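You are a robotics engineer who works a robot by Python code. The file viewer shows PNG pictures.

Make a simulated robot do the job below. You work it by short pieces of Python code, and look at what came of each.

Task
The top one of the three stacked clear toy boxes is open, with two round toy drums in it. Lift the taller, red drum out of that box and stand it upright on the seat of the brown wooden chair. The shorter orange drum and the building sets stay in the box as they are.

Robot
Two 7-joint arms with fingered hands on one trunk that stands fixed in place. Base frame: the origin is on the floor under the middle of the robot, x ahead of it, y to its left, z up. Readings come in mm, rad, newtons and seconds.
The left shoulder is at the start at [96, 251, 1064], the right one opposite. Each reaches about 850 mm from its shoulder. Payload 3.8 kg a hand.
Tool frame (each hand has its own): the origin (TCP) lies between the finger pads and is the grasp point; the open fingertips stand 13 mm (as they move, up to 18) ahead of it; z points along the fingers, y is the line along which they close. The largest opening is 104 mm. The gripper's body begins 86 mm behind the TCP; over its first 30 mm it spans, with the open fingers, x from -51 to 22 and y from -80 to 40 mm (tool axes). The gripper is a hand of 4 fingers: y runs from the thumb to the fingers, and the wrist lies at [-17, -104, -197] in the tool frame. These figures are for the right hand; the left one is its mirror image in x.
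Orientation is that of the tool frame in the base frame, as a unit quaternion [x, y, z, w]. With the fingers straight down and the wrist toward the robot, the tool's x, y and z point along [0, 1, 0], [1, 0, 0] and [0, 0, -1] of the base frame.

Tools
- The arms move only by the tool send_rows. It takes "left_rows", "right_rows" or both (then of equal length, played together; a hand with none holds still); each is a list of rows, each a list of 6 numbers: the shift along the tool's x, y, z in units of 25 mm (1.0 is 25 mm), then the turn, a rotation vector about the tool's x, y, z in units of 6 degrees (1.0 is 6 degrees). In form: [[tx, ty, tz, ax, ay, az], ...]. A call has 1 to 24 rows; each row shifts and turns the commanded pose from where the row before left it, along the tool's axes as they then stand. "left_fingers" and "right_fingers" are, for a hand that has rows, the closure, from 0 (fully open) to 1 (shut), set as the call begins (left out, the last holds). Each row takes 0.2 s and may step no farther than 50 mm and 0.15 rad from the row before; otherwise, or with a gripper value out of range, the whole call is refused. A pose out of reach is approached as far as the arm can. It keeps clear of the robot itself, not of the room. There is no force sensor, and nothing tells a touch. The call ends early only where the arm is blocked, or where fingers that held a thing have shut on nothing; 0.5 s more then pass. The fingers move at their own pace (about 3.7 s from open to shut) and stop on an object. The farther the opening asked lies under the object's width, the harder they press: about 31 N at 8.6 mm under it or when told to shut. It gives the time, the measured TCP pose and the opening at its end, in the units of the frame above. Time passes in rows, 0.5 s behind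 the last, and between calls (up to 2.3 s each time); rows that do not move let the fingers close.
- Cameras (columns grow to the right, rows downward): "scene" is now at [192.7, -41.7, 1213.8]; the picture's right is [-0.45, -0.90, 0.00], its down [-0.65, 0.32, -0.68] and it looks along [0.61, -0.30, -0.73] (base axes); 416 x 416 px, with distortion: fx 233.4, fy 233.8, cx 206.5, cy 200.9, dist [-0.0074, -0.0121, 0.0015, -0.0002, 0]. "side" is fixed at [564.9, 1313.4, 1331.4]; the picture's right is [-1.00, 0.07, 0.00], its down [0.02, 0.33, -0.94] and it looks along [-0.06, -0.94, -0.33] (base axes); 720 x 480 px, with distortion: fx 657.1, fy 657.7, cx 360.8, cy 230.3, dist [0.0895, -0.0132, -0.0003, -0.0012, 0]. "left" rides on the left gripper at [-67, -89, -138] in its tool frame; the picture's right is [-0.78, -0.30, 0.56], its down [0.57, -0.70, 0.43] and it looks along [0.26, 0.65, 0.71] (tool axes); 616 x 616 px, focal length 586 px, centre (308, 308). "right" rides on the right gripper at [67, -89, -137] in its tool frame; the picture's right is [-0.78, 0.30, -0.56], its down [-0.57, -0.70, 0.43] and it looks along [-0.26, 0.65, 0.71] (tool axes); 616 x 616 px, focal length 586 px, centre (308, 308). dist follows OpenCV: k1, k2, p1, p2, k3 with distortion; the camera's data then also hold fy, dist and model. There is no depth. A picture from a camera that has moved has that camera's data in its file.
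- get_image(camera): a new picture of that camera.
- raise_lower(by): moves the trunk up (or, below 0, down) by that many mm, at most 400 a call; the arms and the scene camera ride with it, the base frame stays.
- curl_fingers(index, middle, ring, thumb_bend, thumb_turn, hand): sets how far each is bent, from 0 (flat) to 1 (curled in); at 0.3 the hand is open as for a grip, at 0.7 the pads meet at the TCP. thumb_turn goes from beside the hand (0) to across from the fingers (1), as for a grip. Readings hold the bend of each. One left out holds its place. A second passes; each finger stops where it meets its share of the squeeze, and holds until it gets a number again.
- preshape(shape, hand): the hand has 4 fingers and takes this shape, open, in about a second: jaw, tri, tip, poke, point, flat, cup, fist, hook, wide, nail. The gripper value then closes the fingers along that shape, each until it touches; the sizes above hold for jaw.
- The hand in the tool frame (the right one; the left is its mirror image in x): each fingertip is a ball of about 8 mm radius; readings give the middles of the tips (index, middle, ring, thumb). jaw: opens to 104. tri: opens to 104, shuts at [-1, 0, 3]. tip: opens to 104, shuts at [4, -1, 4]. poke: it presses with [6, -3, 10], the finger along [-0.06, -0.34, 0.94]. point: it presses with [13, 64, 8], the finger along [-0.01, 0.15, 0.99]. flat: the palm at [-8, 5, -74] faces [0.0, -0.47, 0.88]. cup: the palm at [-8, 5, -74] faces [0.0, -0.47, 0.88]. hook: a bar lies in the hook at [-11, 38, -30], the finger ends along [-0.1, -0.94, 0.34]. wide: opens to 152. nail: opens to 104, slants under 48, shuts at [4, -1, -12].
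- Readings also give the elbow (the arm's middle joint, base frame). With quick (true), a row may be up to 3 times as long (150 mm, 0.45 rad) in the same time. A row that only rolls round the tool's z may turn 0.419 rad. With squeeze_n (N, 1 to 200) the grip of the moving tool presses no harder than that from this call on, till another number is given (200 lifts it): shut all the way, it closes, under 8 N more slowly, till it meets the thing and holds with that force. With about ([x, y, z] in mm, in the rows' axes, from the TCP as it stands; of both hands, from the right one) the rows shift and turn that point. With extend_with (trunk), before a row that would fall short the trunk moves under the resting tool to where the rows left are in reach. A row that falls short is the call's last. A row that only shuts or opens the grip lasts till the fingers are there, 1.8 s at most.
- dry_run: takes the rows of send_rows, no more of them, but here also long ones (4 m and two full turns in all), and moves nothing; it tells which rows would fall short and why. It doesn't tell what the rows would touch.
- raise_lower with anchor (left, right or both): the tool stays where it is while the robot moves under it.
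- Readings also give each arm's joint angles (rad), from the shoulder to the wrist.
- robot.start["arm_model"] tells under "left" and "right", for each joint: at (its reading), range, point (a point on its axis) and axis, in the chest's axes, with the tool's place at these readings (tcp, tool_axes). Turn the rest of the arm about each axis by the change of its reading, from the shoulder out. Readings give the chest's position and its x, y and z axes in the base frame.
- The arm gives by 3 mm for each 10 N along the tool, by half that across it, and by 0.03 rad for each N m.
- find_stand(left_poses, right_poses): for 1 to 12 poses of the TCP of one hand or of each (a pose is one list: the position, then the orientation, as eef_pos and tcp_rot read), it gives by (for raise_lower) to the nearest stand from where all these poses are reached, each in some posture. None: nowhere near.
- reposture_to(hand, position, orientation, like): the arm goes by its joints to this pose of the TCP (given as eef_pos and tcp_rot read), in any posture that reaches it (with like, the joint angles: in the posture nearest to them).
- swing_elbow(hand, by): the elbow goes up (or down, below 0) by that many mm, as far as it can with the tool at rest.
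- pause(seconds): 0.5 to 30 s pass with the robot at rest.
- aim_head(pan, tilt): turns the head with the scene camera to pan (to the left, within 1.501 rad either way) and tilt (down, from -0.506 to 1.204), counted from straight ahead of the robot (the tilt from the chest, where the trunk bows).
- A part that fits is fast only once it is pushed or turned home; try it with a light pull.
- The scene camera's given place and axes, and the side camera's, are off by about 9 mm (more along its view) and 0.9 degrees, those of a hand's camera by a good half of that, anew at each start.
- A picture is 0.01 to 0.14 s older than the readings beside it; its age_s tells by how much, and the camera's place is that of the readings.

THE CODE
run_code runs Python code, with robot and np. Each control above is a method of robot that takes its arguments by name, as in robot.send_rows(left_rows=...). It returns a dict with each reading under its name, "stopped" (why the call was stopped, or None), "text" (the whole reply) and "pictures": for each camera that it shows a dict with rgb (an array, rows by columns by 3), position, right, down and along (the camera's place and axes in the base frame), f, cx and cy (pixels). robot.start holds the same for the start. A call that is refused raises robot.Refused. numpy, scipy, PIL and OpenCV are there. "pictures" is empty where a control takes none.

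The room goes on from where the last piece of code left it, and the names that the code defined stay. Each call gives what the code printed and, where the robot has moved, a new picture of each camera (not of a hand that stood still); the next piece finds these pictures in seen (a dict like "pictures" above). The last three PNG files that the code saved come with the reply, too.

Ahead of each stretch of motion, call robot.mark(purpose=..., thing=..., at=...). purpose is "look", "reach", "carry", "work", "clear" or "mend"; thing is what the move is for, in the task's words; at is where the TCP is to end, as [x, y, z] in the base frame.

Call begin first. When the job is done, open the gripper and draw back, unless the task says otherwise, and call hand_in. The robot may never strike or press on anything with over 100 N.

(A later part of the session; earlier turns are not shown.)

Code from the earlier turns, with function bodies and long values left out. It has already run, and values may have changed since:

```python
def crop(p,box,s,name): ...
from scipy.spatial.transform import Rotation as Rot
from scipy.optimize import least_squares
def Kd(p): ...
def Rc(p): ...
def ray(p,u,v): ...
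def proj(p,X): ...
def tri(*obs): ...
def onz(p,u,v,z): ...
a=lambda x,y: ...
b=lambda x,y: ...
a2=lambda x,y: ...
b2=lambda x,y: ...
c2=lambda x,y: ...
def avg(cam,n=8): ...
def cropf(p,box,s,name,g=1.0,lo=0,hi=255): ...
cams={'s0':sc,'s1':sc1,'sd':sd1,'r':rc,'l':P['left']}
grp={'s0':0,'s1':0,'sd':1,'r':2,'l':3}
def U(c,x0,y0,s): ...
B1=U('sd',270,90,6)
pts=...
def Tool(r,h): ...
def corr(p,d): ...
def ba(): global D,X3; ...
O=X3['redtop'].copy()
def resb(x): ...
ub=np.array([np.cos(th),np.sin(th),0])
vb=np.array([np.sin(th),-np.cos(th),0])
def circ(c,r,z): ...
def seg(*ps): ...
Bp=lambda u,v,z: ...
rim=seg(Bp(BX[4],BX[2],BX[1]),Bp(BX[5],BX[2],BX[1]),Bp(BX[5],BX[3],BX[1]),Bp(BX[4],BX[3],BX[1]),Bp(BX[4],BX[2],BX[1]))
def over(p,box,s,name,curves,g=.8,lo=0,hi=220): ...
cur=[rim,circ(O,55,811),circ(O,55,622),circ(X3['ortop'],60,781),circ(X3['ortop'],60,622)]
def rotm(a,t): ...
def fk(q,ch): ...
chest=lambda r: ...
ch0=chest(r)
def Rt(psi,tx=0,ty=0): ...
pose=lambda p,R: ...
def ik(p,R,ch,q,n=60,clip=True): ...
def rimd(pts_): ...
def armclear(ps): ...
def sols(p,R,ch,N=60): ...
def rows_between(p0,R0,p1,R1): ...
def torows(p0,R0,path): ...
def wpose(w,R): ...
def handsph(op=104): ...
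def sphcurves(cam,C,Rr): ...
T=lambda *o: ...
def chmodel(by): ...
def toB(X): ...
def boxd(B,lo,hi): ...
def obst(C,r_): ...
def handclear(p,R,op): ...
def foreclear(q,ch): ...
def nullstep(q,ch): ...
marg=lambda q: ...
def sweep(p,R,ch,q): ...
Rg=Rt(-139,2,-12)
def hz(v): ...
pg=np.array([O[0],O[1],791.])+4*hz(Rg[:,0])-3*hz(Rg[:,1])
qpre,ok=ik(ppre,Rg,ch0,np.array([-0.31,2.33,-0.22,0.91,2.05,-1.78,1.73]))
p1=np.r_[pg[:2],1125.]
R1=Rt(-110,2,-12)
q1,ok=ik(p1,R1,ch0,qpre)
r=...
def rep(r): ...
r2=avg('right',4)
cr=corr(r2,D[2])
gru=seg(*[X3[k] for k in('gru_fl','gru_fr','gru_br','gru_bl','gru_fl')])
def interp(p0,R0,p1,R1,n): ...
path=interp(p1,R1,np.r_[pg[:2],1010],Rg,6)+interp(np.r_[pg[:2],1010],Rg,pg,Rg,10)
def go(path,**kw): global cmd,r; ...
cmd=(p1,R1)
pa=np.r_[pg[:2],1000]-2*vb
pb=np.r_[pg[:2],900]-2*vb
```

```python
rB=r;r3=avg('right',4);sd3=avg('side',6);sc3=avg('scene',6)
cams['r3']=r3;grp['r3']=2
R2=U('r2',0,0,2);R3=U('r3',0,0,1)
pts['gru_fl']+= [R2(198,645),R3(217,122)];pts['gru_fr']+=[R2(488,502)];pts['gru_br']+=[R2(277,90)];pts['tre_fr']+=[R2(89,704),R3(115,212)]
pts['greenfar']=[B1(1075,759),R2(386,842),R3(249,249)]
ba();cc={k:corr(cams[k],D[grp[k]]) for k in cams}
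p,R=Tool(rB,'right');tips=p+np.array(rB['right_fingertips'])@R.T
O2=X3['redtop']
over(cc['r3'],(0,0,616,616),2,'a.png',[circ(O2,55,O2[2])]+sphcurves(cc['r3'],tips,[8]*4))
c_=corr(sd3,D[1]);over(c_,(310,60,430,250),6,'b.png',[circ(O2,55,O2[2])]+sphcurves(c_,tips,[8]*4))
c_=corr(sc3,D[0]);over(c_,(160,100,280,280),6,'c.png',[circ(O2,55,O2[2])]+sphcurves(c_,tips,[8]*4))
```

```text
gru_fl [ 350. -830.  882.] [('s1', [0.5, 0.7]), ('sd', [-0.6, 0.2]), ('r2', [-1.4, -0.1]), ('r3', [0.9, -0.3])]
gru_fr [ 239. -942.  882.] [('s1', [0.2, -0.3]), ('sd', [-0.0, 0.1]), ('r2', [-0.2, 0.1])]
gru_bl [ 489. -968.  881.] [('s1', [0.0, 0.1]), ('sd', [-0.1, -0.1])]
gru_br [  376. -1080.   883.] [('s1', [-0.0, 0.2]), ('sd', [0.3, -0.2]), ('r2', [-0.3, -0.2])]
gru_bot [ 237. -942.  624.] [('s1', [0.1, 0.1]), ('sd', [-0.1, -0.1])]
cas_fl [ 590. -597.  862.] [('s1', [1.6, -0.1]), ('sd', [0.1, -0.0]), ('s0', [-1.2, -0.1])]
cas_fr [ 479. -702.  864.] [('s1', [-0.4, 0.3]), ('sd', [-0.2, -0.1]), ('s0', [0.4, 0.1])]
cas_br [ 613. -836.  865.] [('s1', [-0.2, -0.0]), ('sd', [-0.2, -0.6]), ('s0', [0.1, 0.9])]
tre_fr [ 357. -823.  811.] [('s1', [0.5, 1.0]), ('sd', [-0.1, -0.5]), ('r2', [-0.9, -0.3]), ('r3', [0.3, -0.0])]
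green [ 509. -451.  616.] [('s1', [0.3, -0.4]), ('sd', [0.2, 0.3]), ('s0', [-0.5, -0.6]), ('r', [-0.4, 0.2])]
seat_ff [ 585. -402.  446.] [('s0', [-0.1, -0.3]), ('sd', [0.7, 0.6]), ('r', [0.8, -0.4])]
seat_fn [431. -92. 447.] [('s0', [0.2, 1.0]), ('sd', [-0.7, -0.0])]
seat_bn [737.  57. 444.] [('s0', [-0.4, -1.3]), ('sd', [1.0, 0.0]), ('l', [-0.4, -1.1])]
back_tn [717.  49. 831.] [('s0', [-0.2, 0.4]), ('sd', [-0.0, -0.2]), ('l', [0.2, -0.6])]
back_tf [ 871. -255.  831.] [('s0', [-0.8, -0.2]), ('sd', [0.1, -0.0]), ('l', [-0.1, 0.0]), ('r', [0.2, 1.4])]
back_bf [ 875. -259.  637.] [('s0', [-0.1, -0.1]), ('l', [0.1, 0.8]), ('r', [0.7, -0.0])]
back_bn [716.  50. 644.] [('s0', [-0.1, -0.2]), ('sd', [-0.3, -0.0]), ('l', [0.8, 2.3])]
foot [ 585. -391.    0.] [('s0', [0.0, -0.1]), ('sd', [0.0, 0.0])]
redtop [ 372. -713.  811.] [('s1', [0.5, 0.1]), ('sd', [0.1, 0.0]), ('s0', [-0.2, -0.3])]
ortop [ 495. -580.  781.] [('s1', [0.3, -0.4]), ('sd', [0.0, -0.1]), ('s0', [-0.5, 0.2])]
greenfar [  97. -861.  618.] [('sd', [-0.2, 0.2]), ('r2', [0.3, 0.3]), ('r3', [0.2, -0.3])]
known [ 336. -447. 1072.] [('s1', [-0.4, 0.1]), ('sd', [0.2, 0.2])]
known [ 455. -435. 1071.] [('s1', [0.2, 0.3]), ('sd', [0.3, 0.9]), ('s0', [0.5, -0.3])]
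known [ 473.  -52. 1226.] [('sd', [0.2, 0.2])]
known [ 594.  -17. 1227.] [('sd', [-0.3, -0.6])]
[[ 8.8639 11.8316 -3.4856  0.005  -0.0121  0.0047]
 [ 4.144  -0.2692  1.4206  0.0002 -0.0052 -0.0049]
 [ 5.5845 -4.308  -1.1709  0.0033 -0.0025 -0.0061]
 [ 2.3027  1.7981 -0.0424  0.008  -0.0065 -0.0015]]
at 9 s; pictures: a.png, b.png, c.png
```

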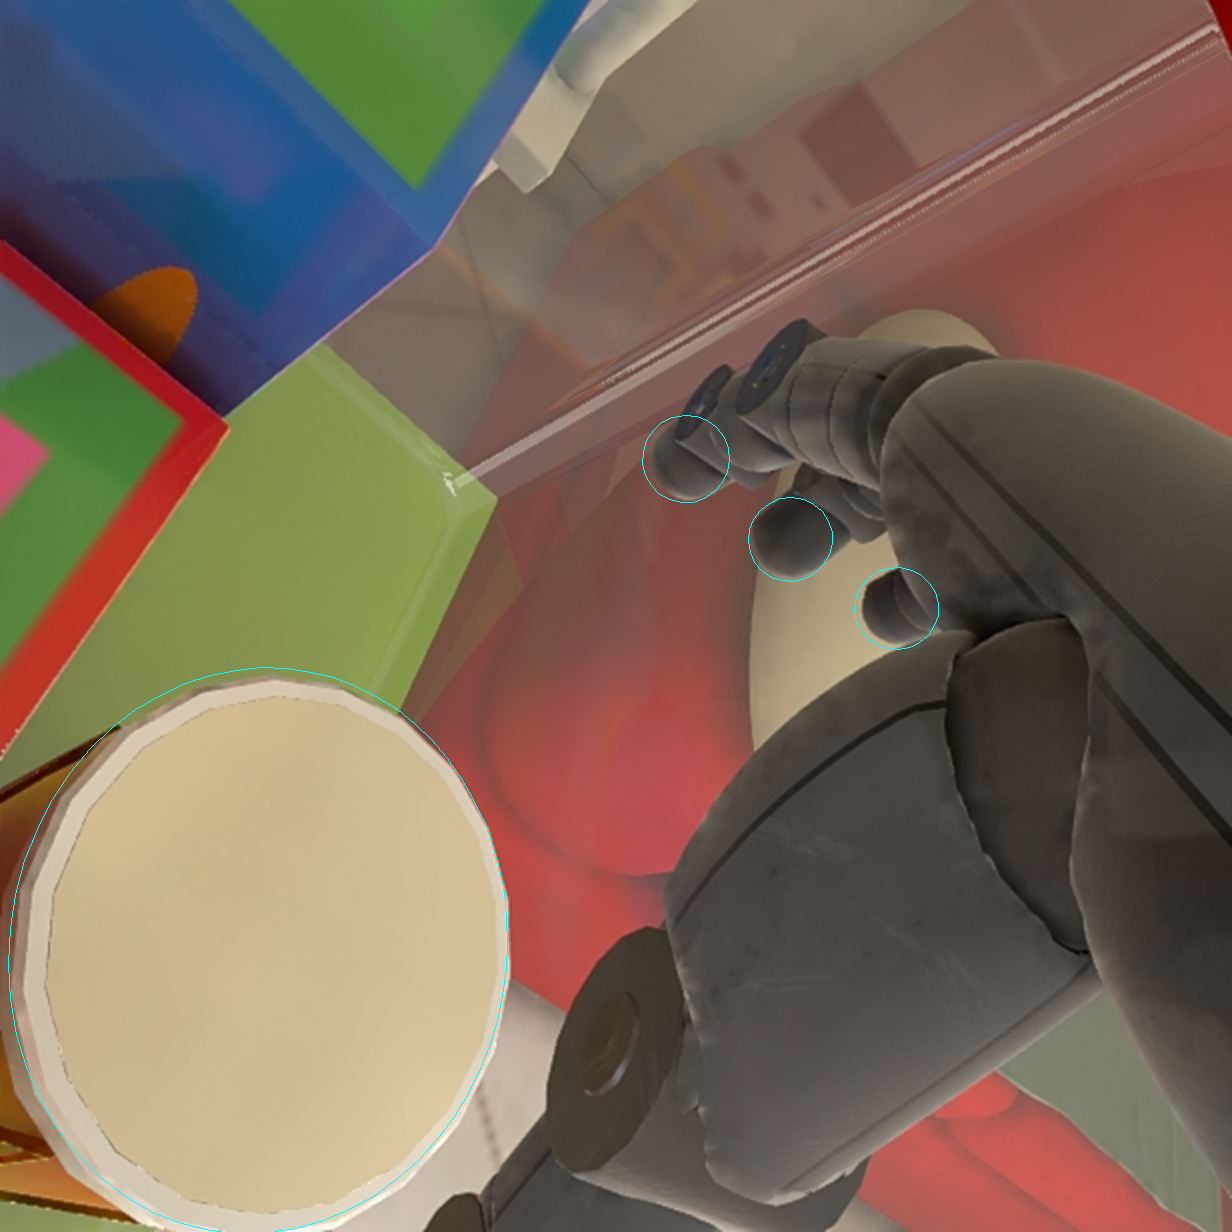

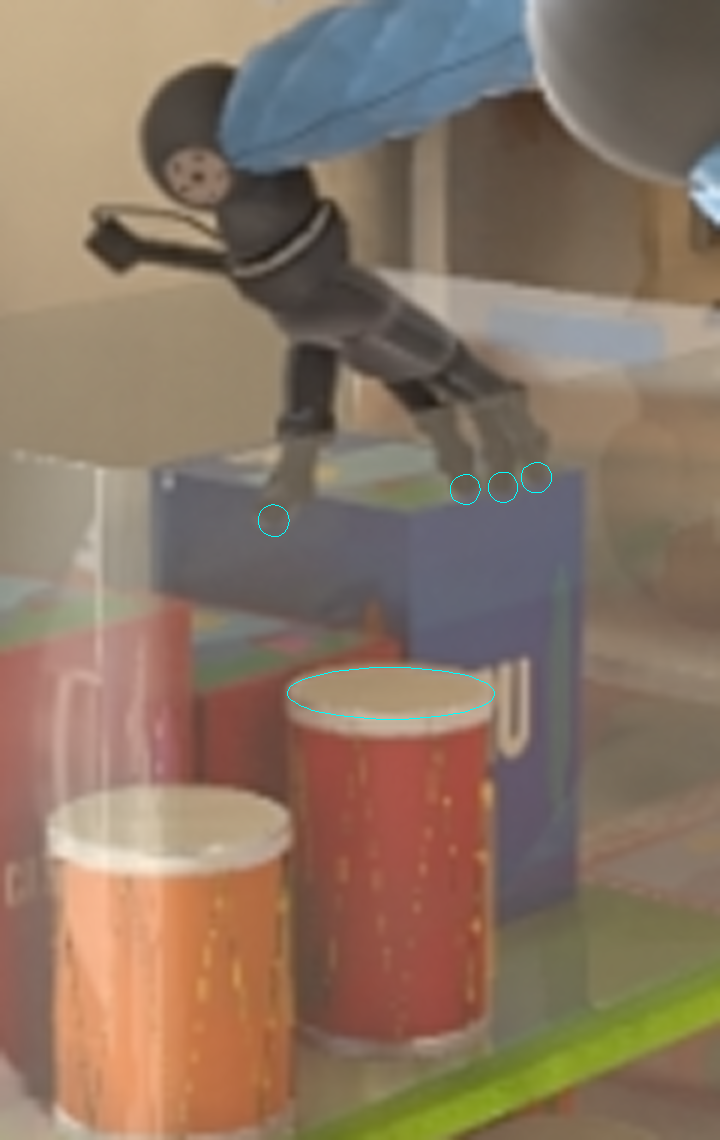

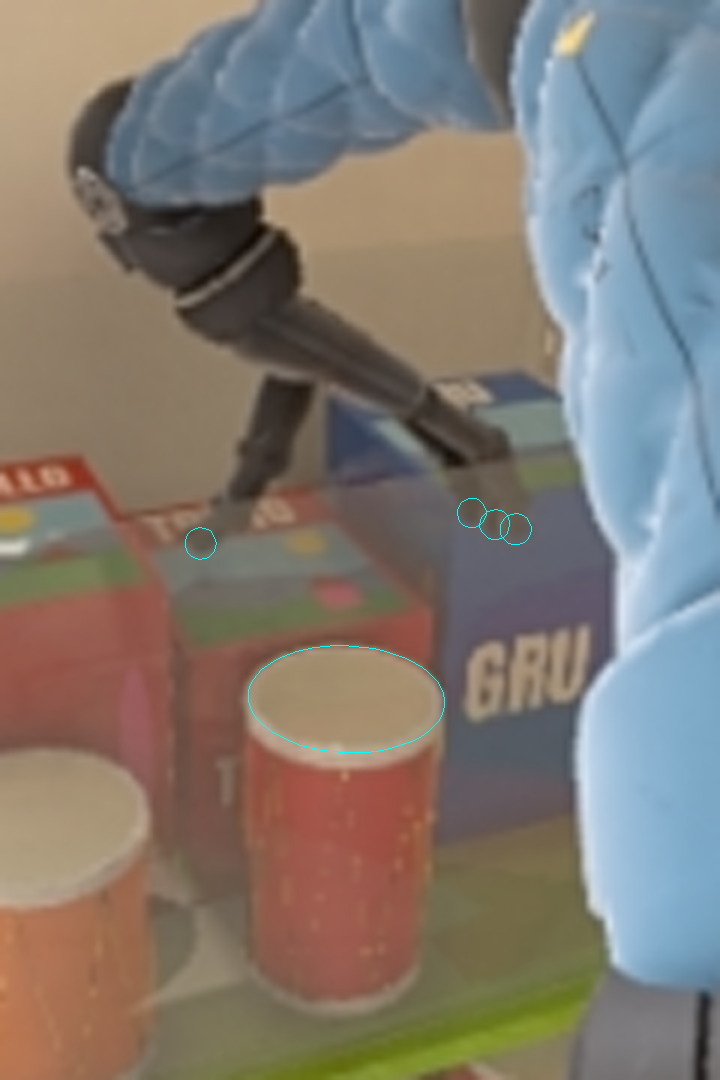

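```python
inner=[(275,697),(345,708),(430,765),(483,850),(497,950),(480,1045),(430,1140),(350,1200),(270,1213),(185,1200),(110,1140),(57,1040),(47,950),(75,830),(150,738),(210,708)]
XY=np.array([onz(cc['r3'],x/2-.5,y/2-.5,811)[:2] for x,y in inner])
s=least_squares(lambda x:np.linalg.norm(XY-x[:2],axis=1)-x[2],[372,-713,50]);print(s.x,s.fun.std())
Cd=np.r_[s.x[:2]*.7+X3['redtop'][:2]*.3,811];print(Cd)
assert np.linalg.norm(Cd[:2]-O[:2])<6
pg=np.r_[Cd[:2],790]+4*hz(Rg[:,0])-3*hz(Rg[:,1])
q=np.array(r['right_joint angles'])
for p,R in interp(cmd[0],Rg,pg,Rg,8):q,ok=ik(p,R,ch0,q)
print(q.round(2),foreclear(q,ch0),handclear(pg,Rg,141))
assert foreclear(q,ch0)>25
robot.mark(purpose='reach',thing='red drum',at=pg.round(1).tolist())
go([(cmd[0]+(pg-cmd[0])*s_,Rg) for s_ in (.18,.4,.6,.77,.9,1)]);
```

```text
[ 371.11504621 -711.29258676   50.50135289] 0.4594408114847886
[ 371.37658095 -711.93966749  811.        ]
[-0.73  2.13 -0.02  1.09  1.99 -1.39  2.04] 38.91476520235716 {'front': 27.59248062021355, 'back': 158.43052248614134, 'endL': 129.56024523503805, 'gru': 39.70022991278286, 'tre': 39.213958510397234, 'cas': 36.51877165927647, 'orange': 36.21466098068633}
stopped None t 10.3
right_eef_pos [377.0, -714.5, 800.4]
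right_tcp_rot [0.903, -0.419, -0.096, -0.03]
right_opening 146.9
right_shape wide
right_bend [0.12, 0.15, 0.16, 0.01, 0.96]
right_fingertips [[15.4, 83.7, -14.8], [-10.9, 85.8, -12.8], [-36.8, 79.2, -12.6], [0.1, -80.1, -10.3]]
right_joint angles [-0.719, 2.164, -0.054, 1.098, 1.983, -1.415, 2.077]
right_elbow [256.6, -518.4, 1148.5]
right joints allow a turn about the tool's z of [0.349, -2.967]
trunk travel left (down, up) [-218.0, 538.0]
chest position [81.4, -0.0, 1067.6]
chest axes [[0.9784, -0.0002, -0.2066], [0.0, 1.0, -0.0007], [0.2066, 0.0007, 0.9784]]
fore 45 {'front': 28, 'back': 157, 'endL': 119, 'gru': 39, 'tre': 43, 'cas': 42, 'orange': 38}
err [ 0.7 -1.5 10.4] [-2.7   2.28 -0.43]
at 10 s; pictures: scene, right, side
```

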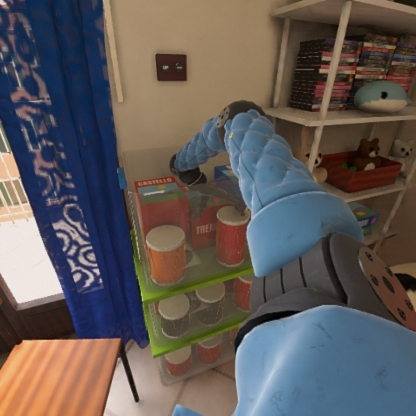

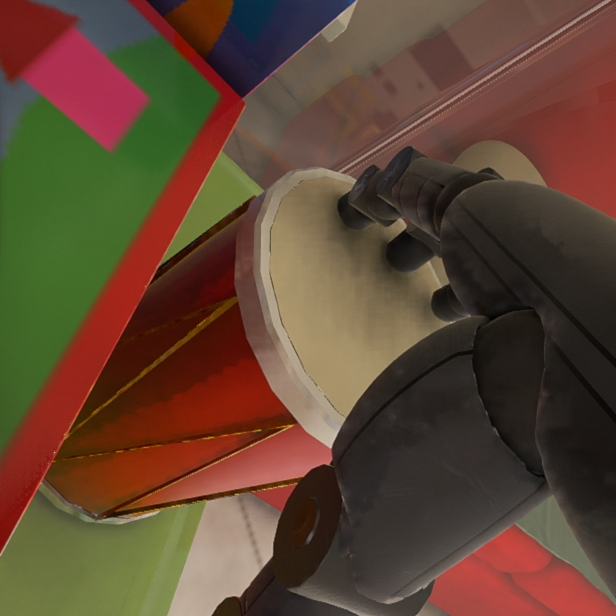

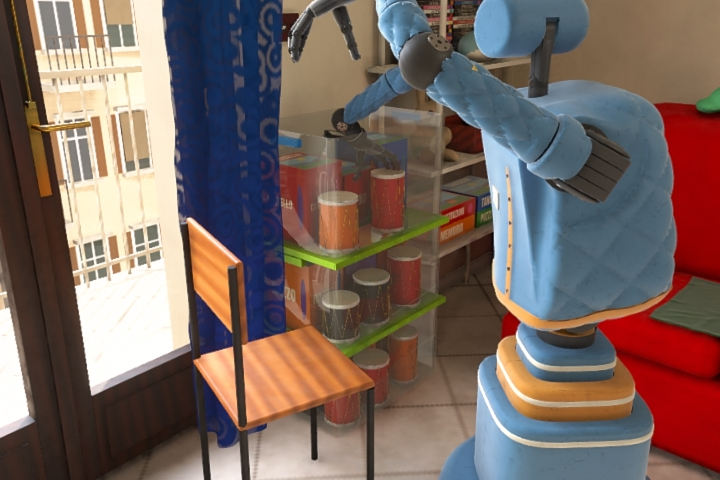

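```python
rC=r;r4=seen['right'];sd4=seen['side'];sc4=seen['scene']
p,R=Tool(rC,'right');tips=p+np.array(rC['right_fingertips'])@R.T;print(tips.round(1),toB(tips).round(1))
Cg=Cd-55*ub
cv_=[circ(Cg,54,811),circ(Cg,54,625),circ(X3['ortop'],60,781),rim,gru,X3['tre_fr'],X3['cas_fr']]
c4=corr(r4,D[2]);over(c4,(0,0,616,616),2,'a.png',cv_+sphcurves(c4,tips,[8]*4))
c_=corr(sd4,D[1]);over(c_,(290,80,460,270),6,'b.png',cv_+sphcurves(c_,tips,[8]*4))
c_=corr(sc4,D[0]);over(c_,(120,130,280,300),6,'c.png',cv_+sphcurves(c_,tips,[8]*4))
```

```text
[[ 325.2 -782.2  814. ]
 [ 306.7 -763.6  817.4]
 [ 295.3 -739.9  822.1]
 [ 439.6 -664.1  808.4]] [[-81.1  14.6 814. ]
 [-80.9 -11.7 817.4]
 [-72.  -36.4 822.1]
 [ 83.3  12.7 808.4]]
at 10 s; pictures: a.png, b.png, c.png
```

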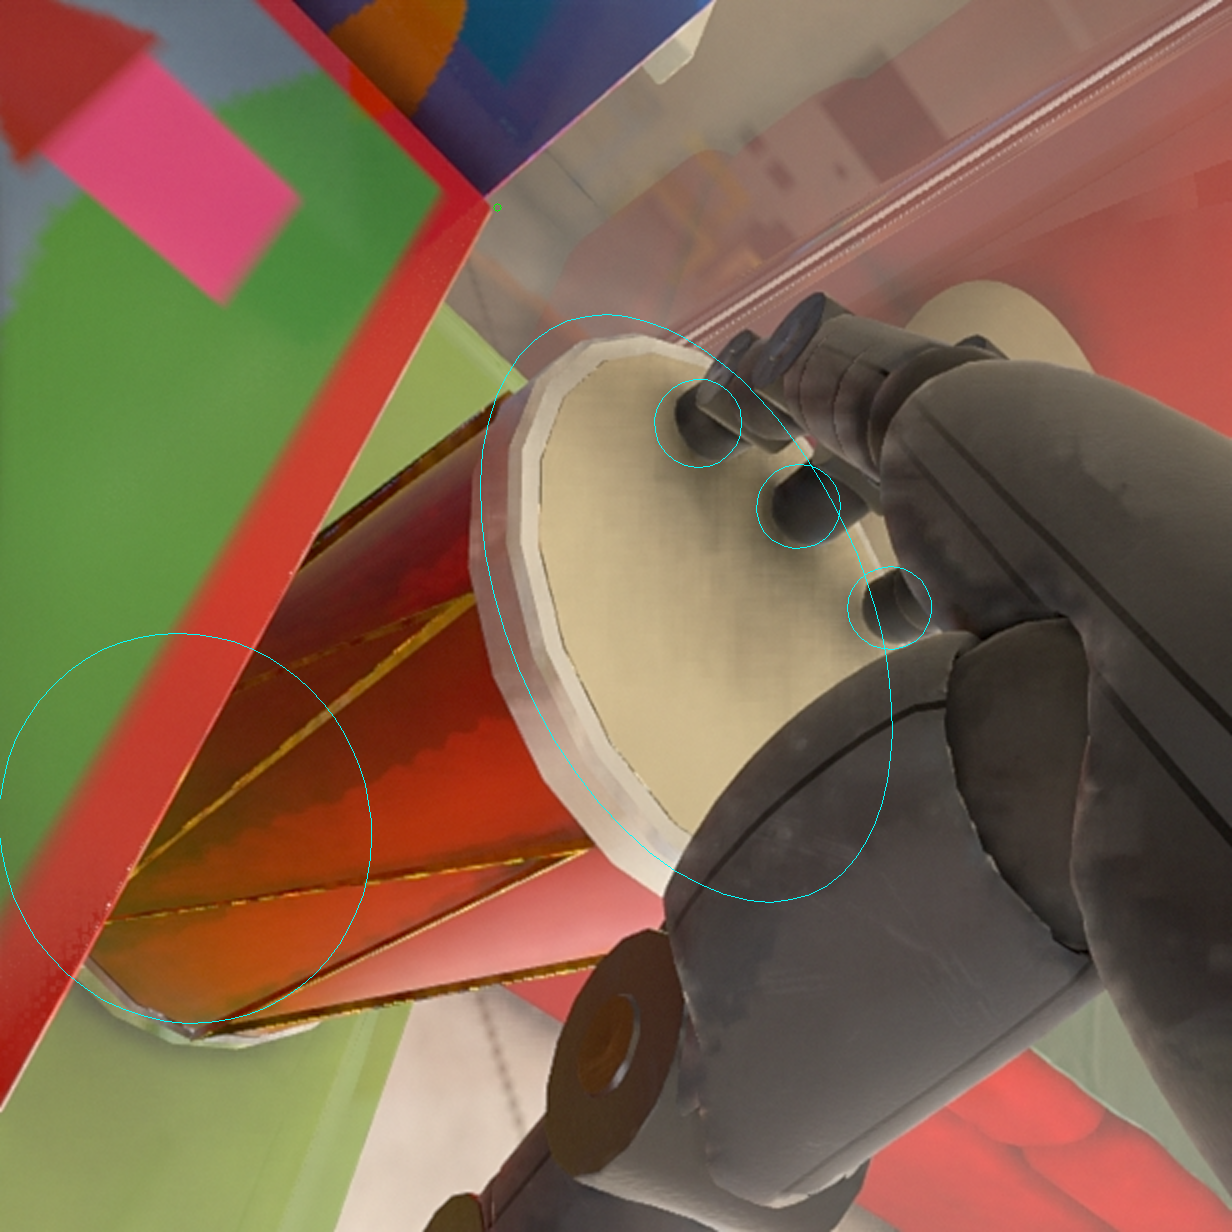

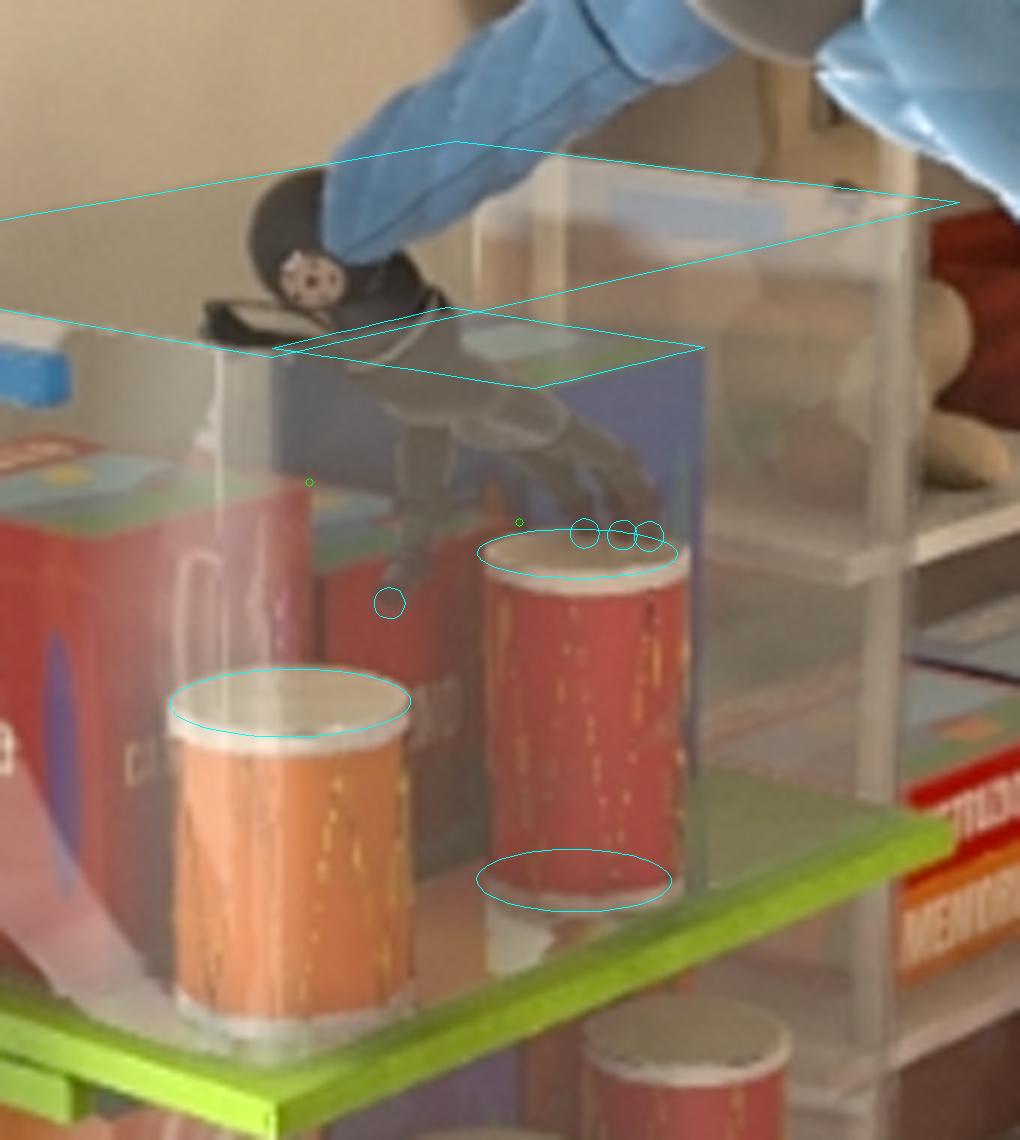

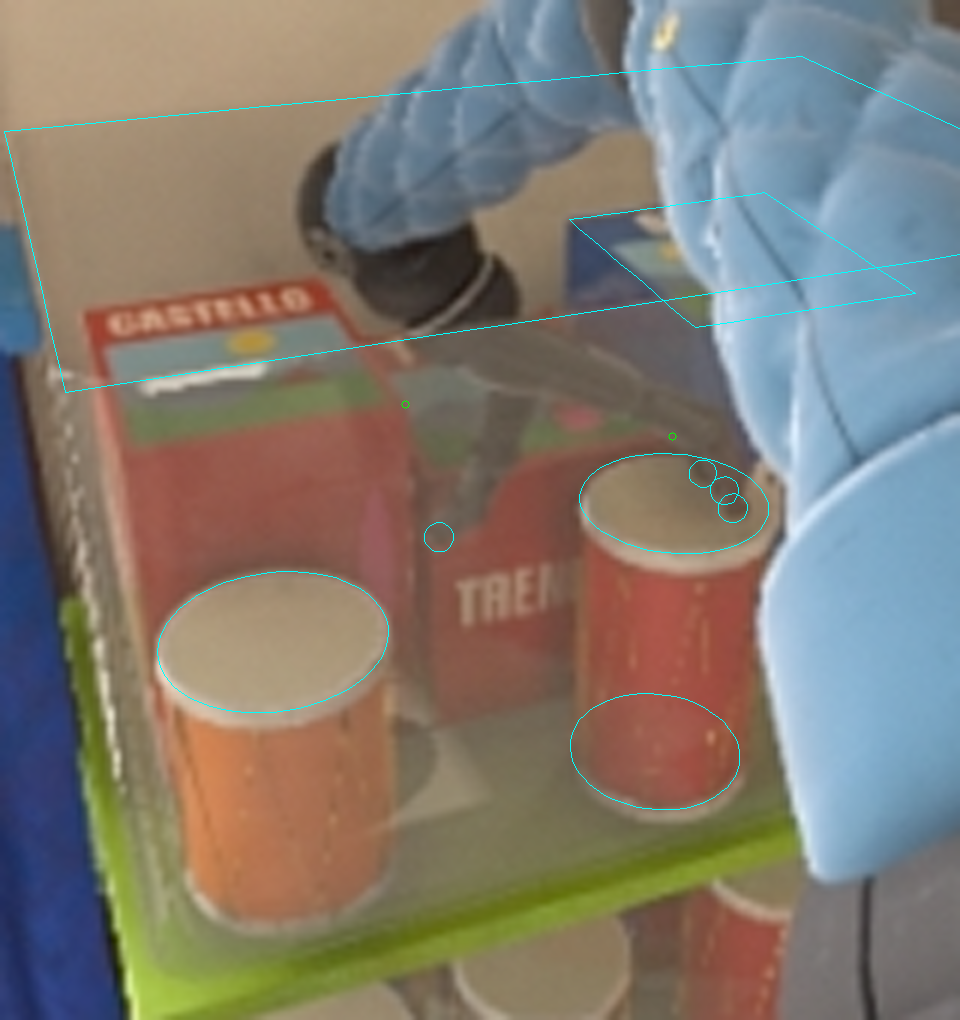

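```python
def fitc(cam,pp,s_=2,z=811,Rfix=None):
    XY=np.array([onz(cam,x/s_-.5,y/s_-.5,z)[:2] for x,y in pp])
    s=least_squares(lambda x:np.linalg.norm(XY-x[:2],axis=1)-(Rfix or x[2]),[*XY.mean(0),50]);return s.x,s.fun.std()
x,e=fitc(c4,[(645,353),(600,361),(565,395),(542,460),(541,540),(568,635),(617,738),(680,825),(700,366),(845,530),(866,568)]);print(x,e,toB(np.r_[x[:2],811]))
Cd=np.r_[x[:2],811];assert np.linalg.norm(Cd-Cg)<15
pg=np.r_[Cd[:2],790]+4*hz(Rg[:,0])-3*hz(Rg[:,1])
q=np.array(r['right_joint angles'])
for p,R in interp(cmd[0],Rg,pg,Rg,8):q,ok=ik(p,R,ch0,q)
print(q.round(2),foreclear(q,ch0),handclear(pg,Rg,141))
ph=np.r_[pg[:2],842.];c0=cmd[0].copy()
robot.mark(purpose='mend',thing='red drum',at=ph.round(1).tolist())
go([(np.r_[c0[:2]+(ph-c0)[:2]*s_,z],Rg) for s_,z in ((0,803),(0,820),(.1,836),(.4,843),(.75,843),(1,842))]);
```

```text
[ 326.35677077 -749.26374058   48.69814912] 0.6388758640374258 [[-56.86330459  -7.76608124 811.        ]]
[-0.62  2.04 -0.14  1.08  1.93 -1.36  1.97] 33.99497336943796 {'front': 21.908519997628602, 'back': 164.11448310872632, 'endL': 187.61499736451066, 'gru': 25.693668132296096, 'tre': 49.27971677374346, 'cas': 57.440348986907054, 'orange': 91.03693081255703}
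stopped None t 12.0
right_eef_pos [330.4, -752.2, 842.4]
right_tcp_rot [0.904, -0.413, -0.088, -0.06]
right_opening 143.0
right_shape wide
right_bend [0.18, 0.19, 0.16, 0.0, 0.96]
right_fingertips [[13.2, 77.1, -11.4], [-10.6, 79.2, -8.7], [-36.8, 79.2, -12.6], [0.1, -79.6, -12.3]]
right_joint angles [-0.379, 2.056, -0.246, 1.127, 1.887, -1.463, 1.941]
right_elbow [201.8, -537.1, 1167.0]
right joints allow a turn about the tool's z of [0.524, -2.793]
trunk travel left (down, up) [-218.0, 538.0]
chest position [80.3, -2.6, 1068.0]
chest axes [[0.9782, 0.0006, -0.2076], [-0.0001, 1.0, 0.0022], [0.2076, -0.0021, 0.9782]]
fore 74 {'front': 22, 'back': 163, 'endL': 199, 'gru': 36, 'tre': 65, 'cas': 78, 'orange': 114}
err [-0.9 -1.9  0.4] [ 0.09 -0.01 -0.11]
at 12 s; pictures: scene, right, side
```

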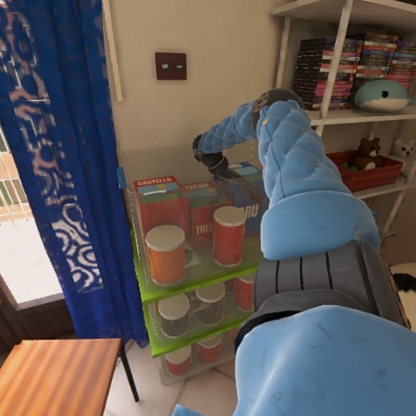

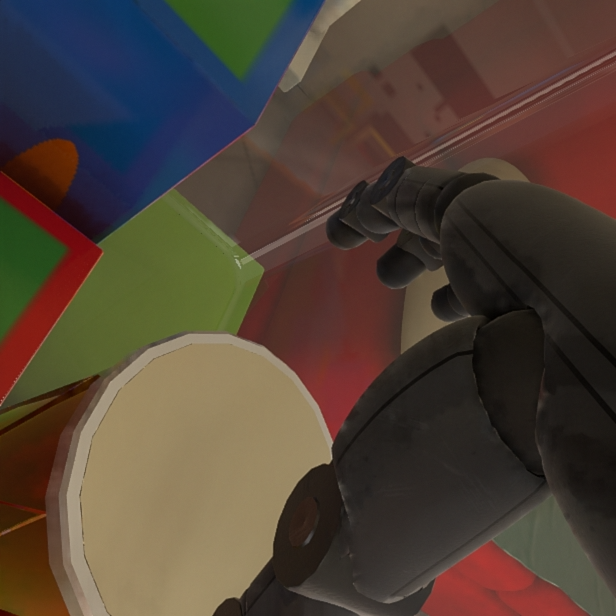

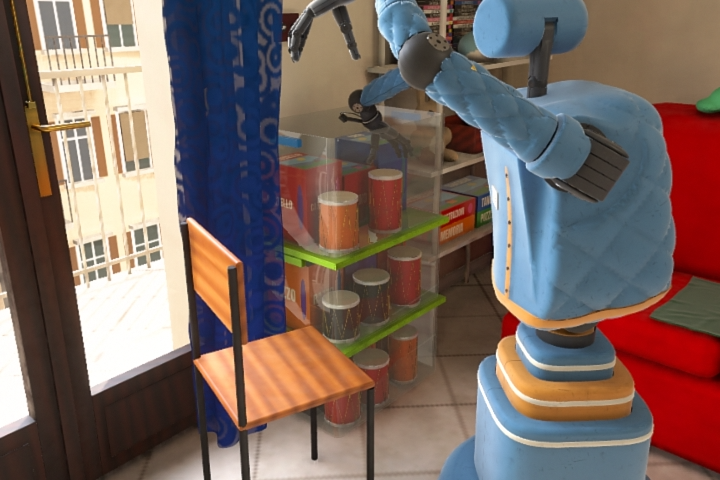

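```python
rD=r;r5=avg('right',3);sd5=avg('side',4);sc5=avg('scene',4);c5=corr(r5,D[2])
x,e=fitc(c5,[(200,342),(160,356),(120,392),(94,440),(81,500),(84,560),(104,610),(240,349),(280,376),(312,418),(326,452)],1);print(x,e,toB(np.r_[x[:2],811]))
Cd=np.r_[x[:2],811]
cv_=[circ(Cd,54,811),circ(Cd,50.5,811),circ(Cd,54,625),circ(X3['ortop'],60,781),rim,gru,X3['tre_fr'],X3['cas_fr']]
over(c5,(0,0,616,616),2,'a.png',cv_)
over(corr(sd5,D[1]),(290,80,460,270),5,'b.png',cv_)
over(corr(sc5,D[0]),(120,130,280,300),5,'c.png',cv_)
pg=np.r_[Cd[:2],790]+4*hz(Rg[:,0])-3*hz(Rg[:,1])
q=np.array(r['right_joint angles'])
for p,R in interp(cmd[0],Rg,pg,Rg,8):q,ok=ik(p,R,ch0,q)
print(pg,q.round(2),foreclear(q,ch0),handclear(pg,Rg,141))
```

```text
[ 337.41945918 -739.21815925   49.08629505] 0.565105142245251 [[-41.94062603  -6.9847723  811.        ]]
[ 342.32620182 -740.26729277  790.        ] [-0.64  2.05 -0.09  1.09  1.92 -1.38  2.  ] 34.51456149281783 {'front': 22.689828936472843, 'back': 163.33317416988214, 'endL': 172.72240995401478, 'gru': 30.410602144911344, 'tre': 47.057948485470845, 'cas': 48.06445613971083, 'orange': 76.53182498700646}
at 12 s; pictures: a.png, b.png, c.png
```

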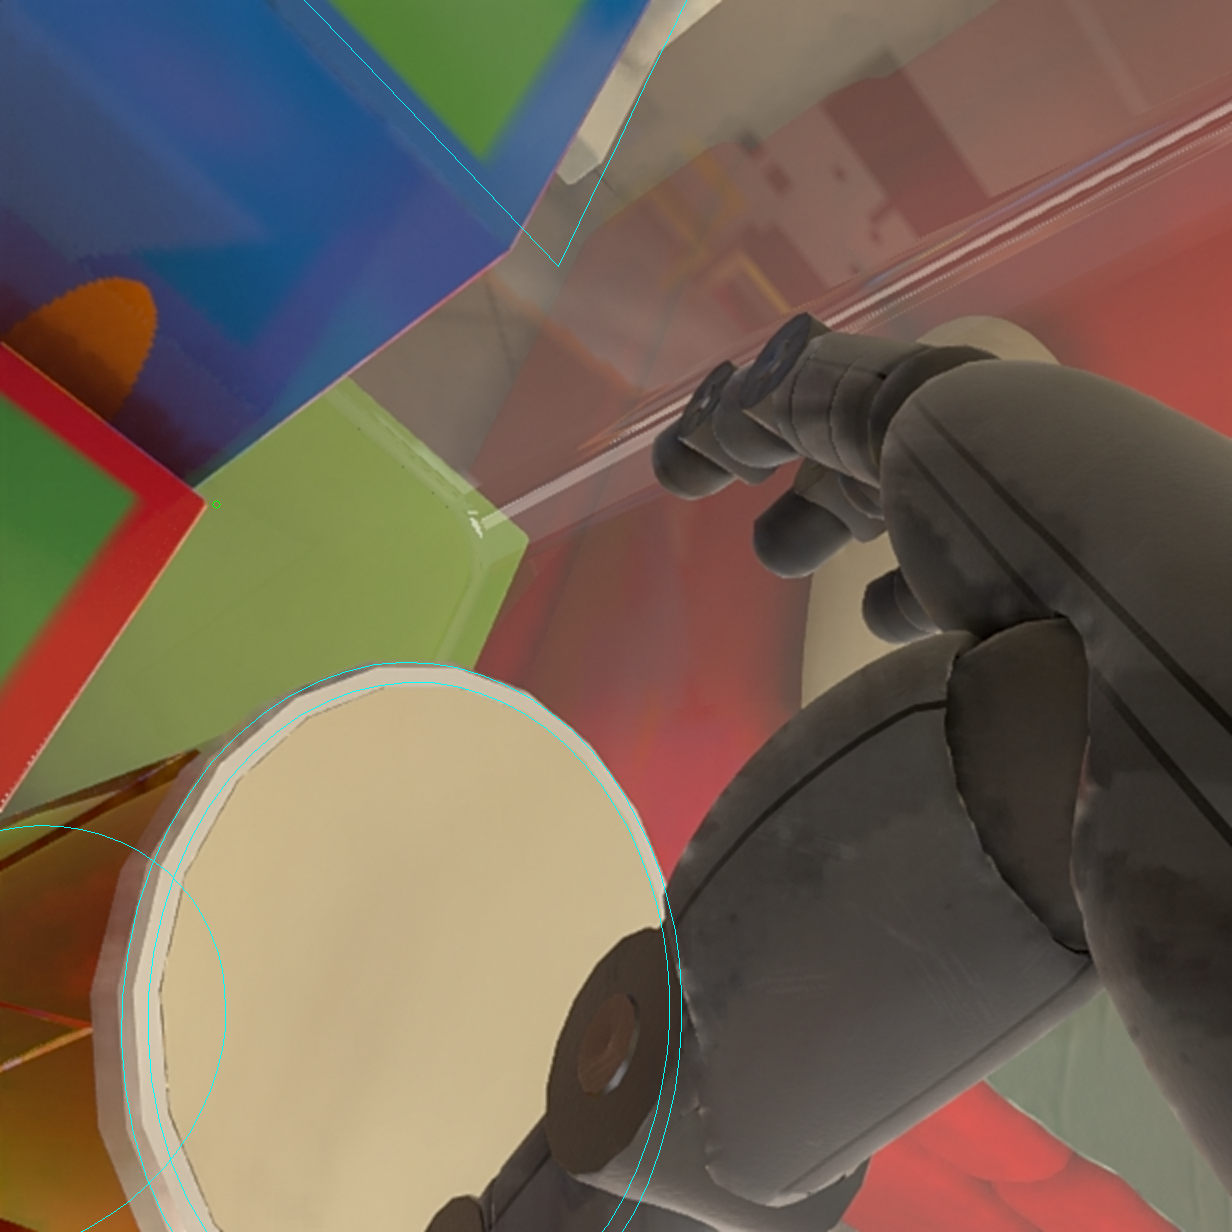

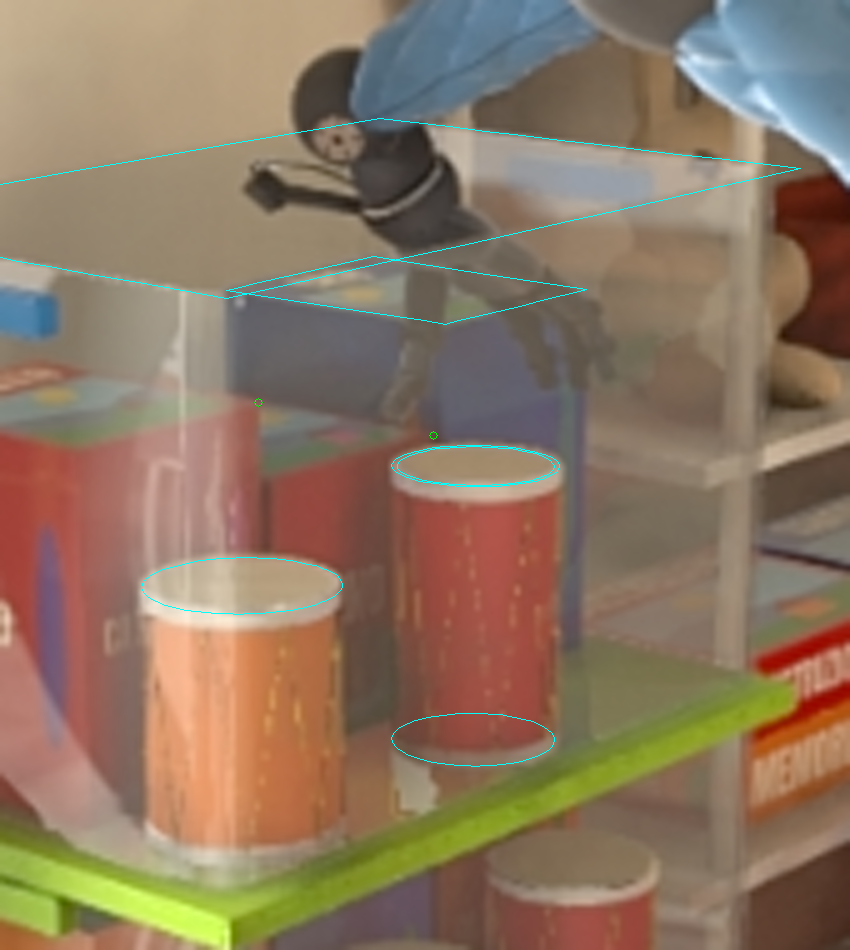

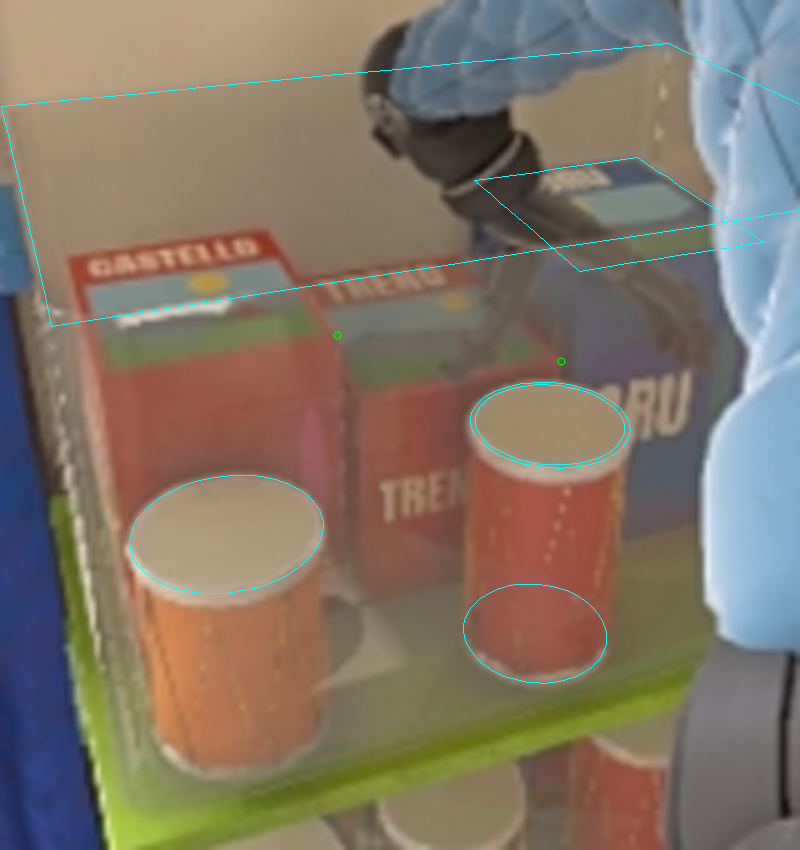

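```python
Cd=np.array([336.8,-739.0,810]);pg=np.r_[Cd[:2],789]+4*hz(Rg[:,0])-3*hz(Rg[:,1])+[.5,1,0]
c0=cmd[0].copy()
robot.mark(purpose='reach',thing='red drum',at=pg.round(1).tolist())
go([(np.r_[c0[:2]+(pg-c0)[:2]*s_,z],Rg) for s_,z in ((.5,833),(.9,821),(1,808),(1,796),(1,789))]);
```

```text
stopped None t 13.3
right_eef_pos [342.4, -738.9, 789.6]
right_tcp_rot [0.904, -0.413, -0.088, -0.06]
right_opening 143.0
right_shape wide
right_bend [0.18, 0.19, 0.16, 0.0, 0.96]
right_fingertips [[13.2, 77.1, -11.4], [-10.6, 79.2, -8.7], [-36.8, 79.2, -12.6], [0.1, -79.6, -12.3]]
right_joint angles [-0.602, 2.058, -0.136, 1.114, 1.934, -1.368, 2.004]
right_elbow [219.5, -538.1, 1144.0]
right joints allow a turn about the tool's z of [0.524, -2.793]
trunk travel left (down, up) [-218.0, 538.0]
chest position [80.5, -2.7, 1067.8]
chest axes [[0.9781, 0.0005, -0.208], [0.0, 1.0, 0.0022], [0.208, -0.0022, 0.9781]]
fore 37 {'front': 22, 'back': 164, 'endL': 172, 'gru': 32, 'tre': 48, 'cas': 47, 'orange': 75}
err [0.2 0.1 0.6] [ 0.09 -0.01 -0.11]
at 13 s; pictures: scene, right, side
```

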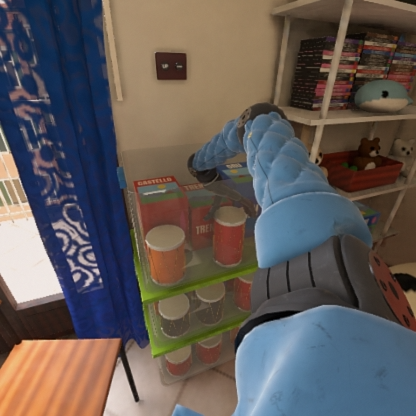

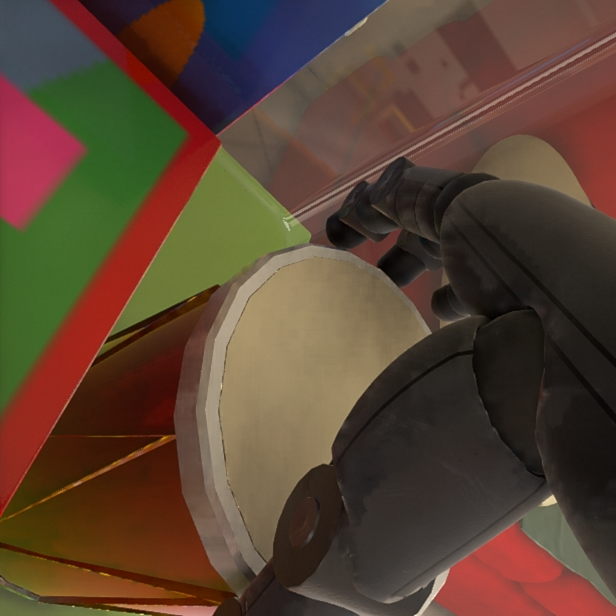

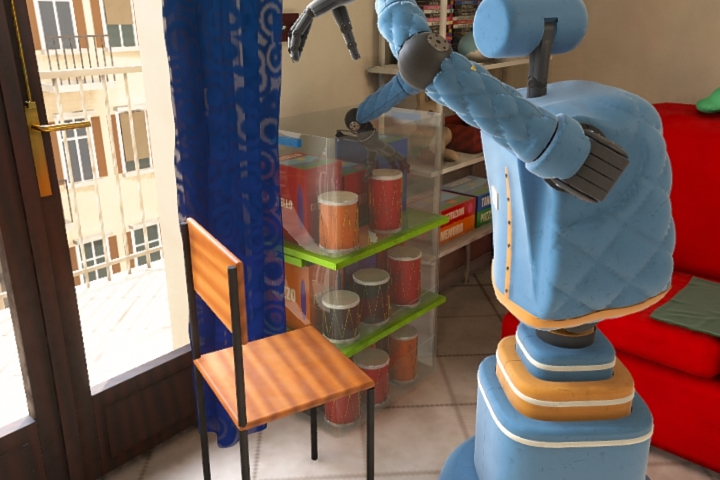

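```python
go([cmd],right_fingers=1.0,squeeze_n=22);rE=r
p,R=Tool(r,'right');tips=p+np.array(r['right_fingertips'])@R.T;print(tips.round(1),np.linalg.norm((tips-Cd)[:,:2],axis=1))
```

```text
stopped None t 15.8
right_eef_pos [342.2, -740.3, 789.4]
right_tcp_rot [0.905, -0.412, -0.09, -0.06]
right_opening 111.2
right_shape wide
right_bend [0.32, 0.3, 0.34, 0.4, 0.98]
right_fingertips [[11.3, 59.1, 0.4], [-11.4, 59.5, 3.8], [-34.3, 54.4, 0.8], [0.0, -54.3, 0.6]]
right_joint angles [-0.604, 2.058, -0.134, 1.11, 1.932, -1.37, 2.0]
right_elbow [221.6, -533.1, 1144.9]
right joints allow a turn about the tool's z of [0.524, -2.793]
trunk travel left (down, up) [-218.0, 538.0]
chest position [80.3, -2.5, 1067.8]
chest axes [[0.9782, 0.0003, -0.2077], [0.0001, 1.0, 0.002], [0.2077, -0.002, 0.9782]]
fore 37 {'front': 25, 'back': 163, 'endL': 173, 'gru': 30, 'tre': 44, 'cas': 47, 'orange': 89}
err [-0.  -1.3  0.4] [0.19 0.18 0.05]
[[ 304.7 -787.1  784.6]
 [ 289.4 -770.1  786.1]
 [ 278.9 -750.5  794. ]
 [ 383.2 -704.7  790.7]] [57.84087211 56.67403558 59.06349345 57.6907402 ]
at 16 s; pictures: scene, right, side
```

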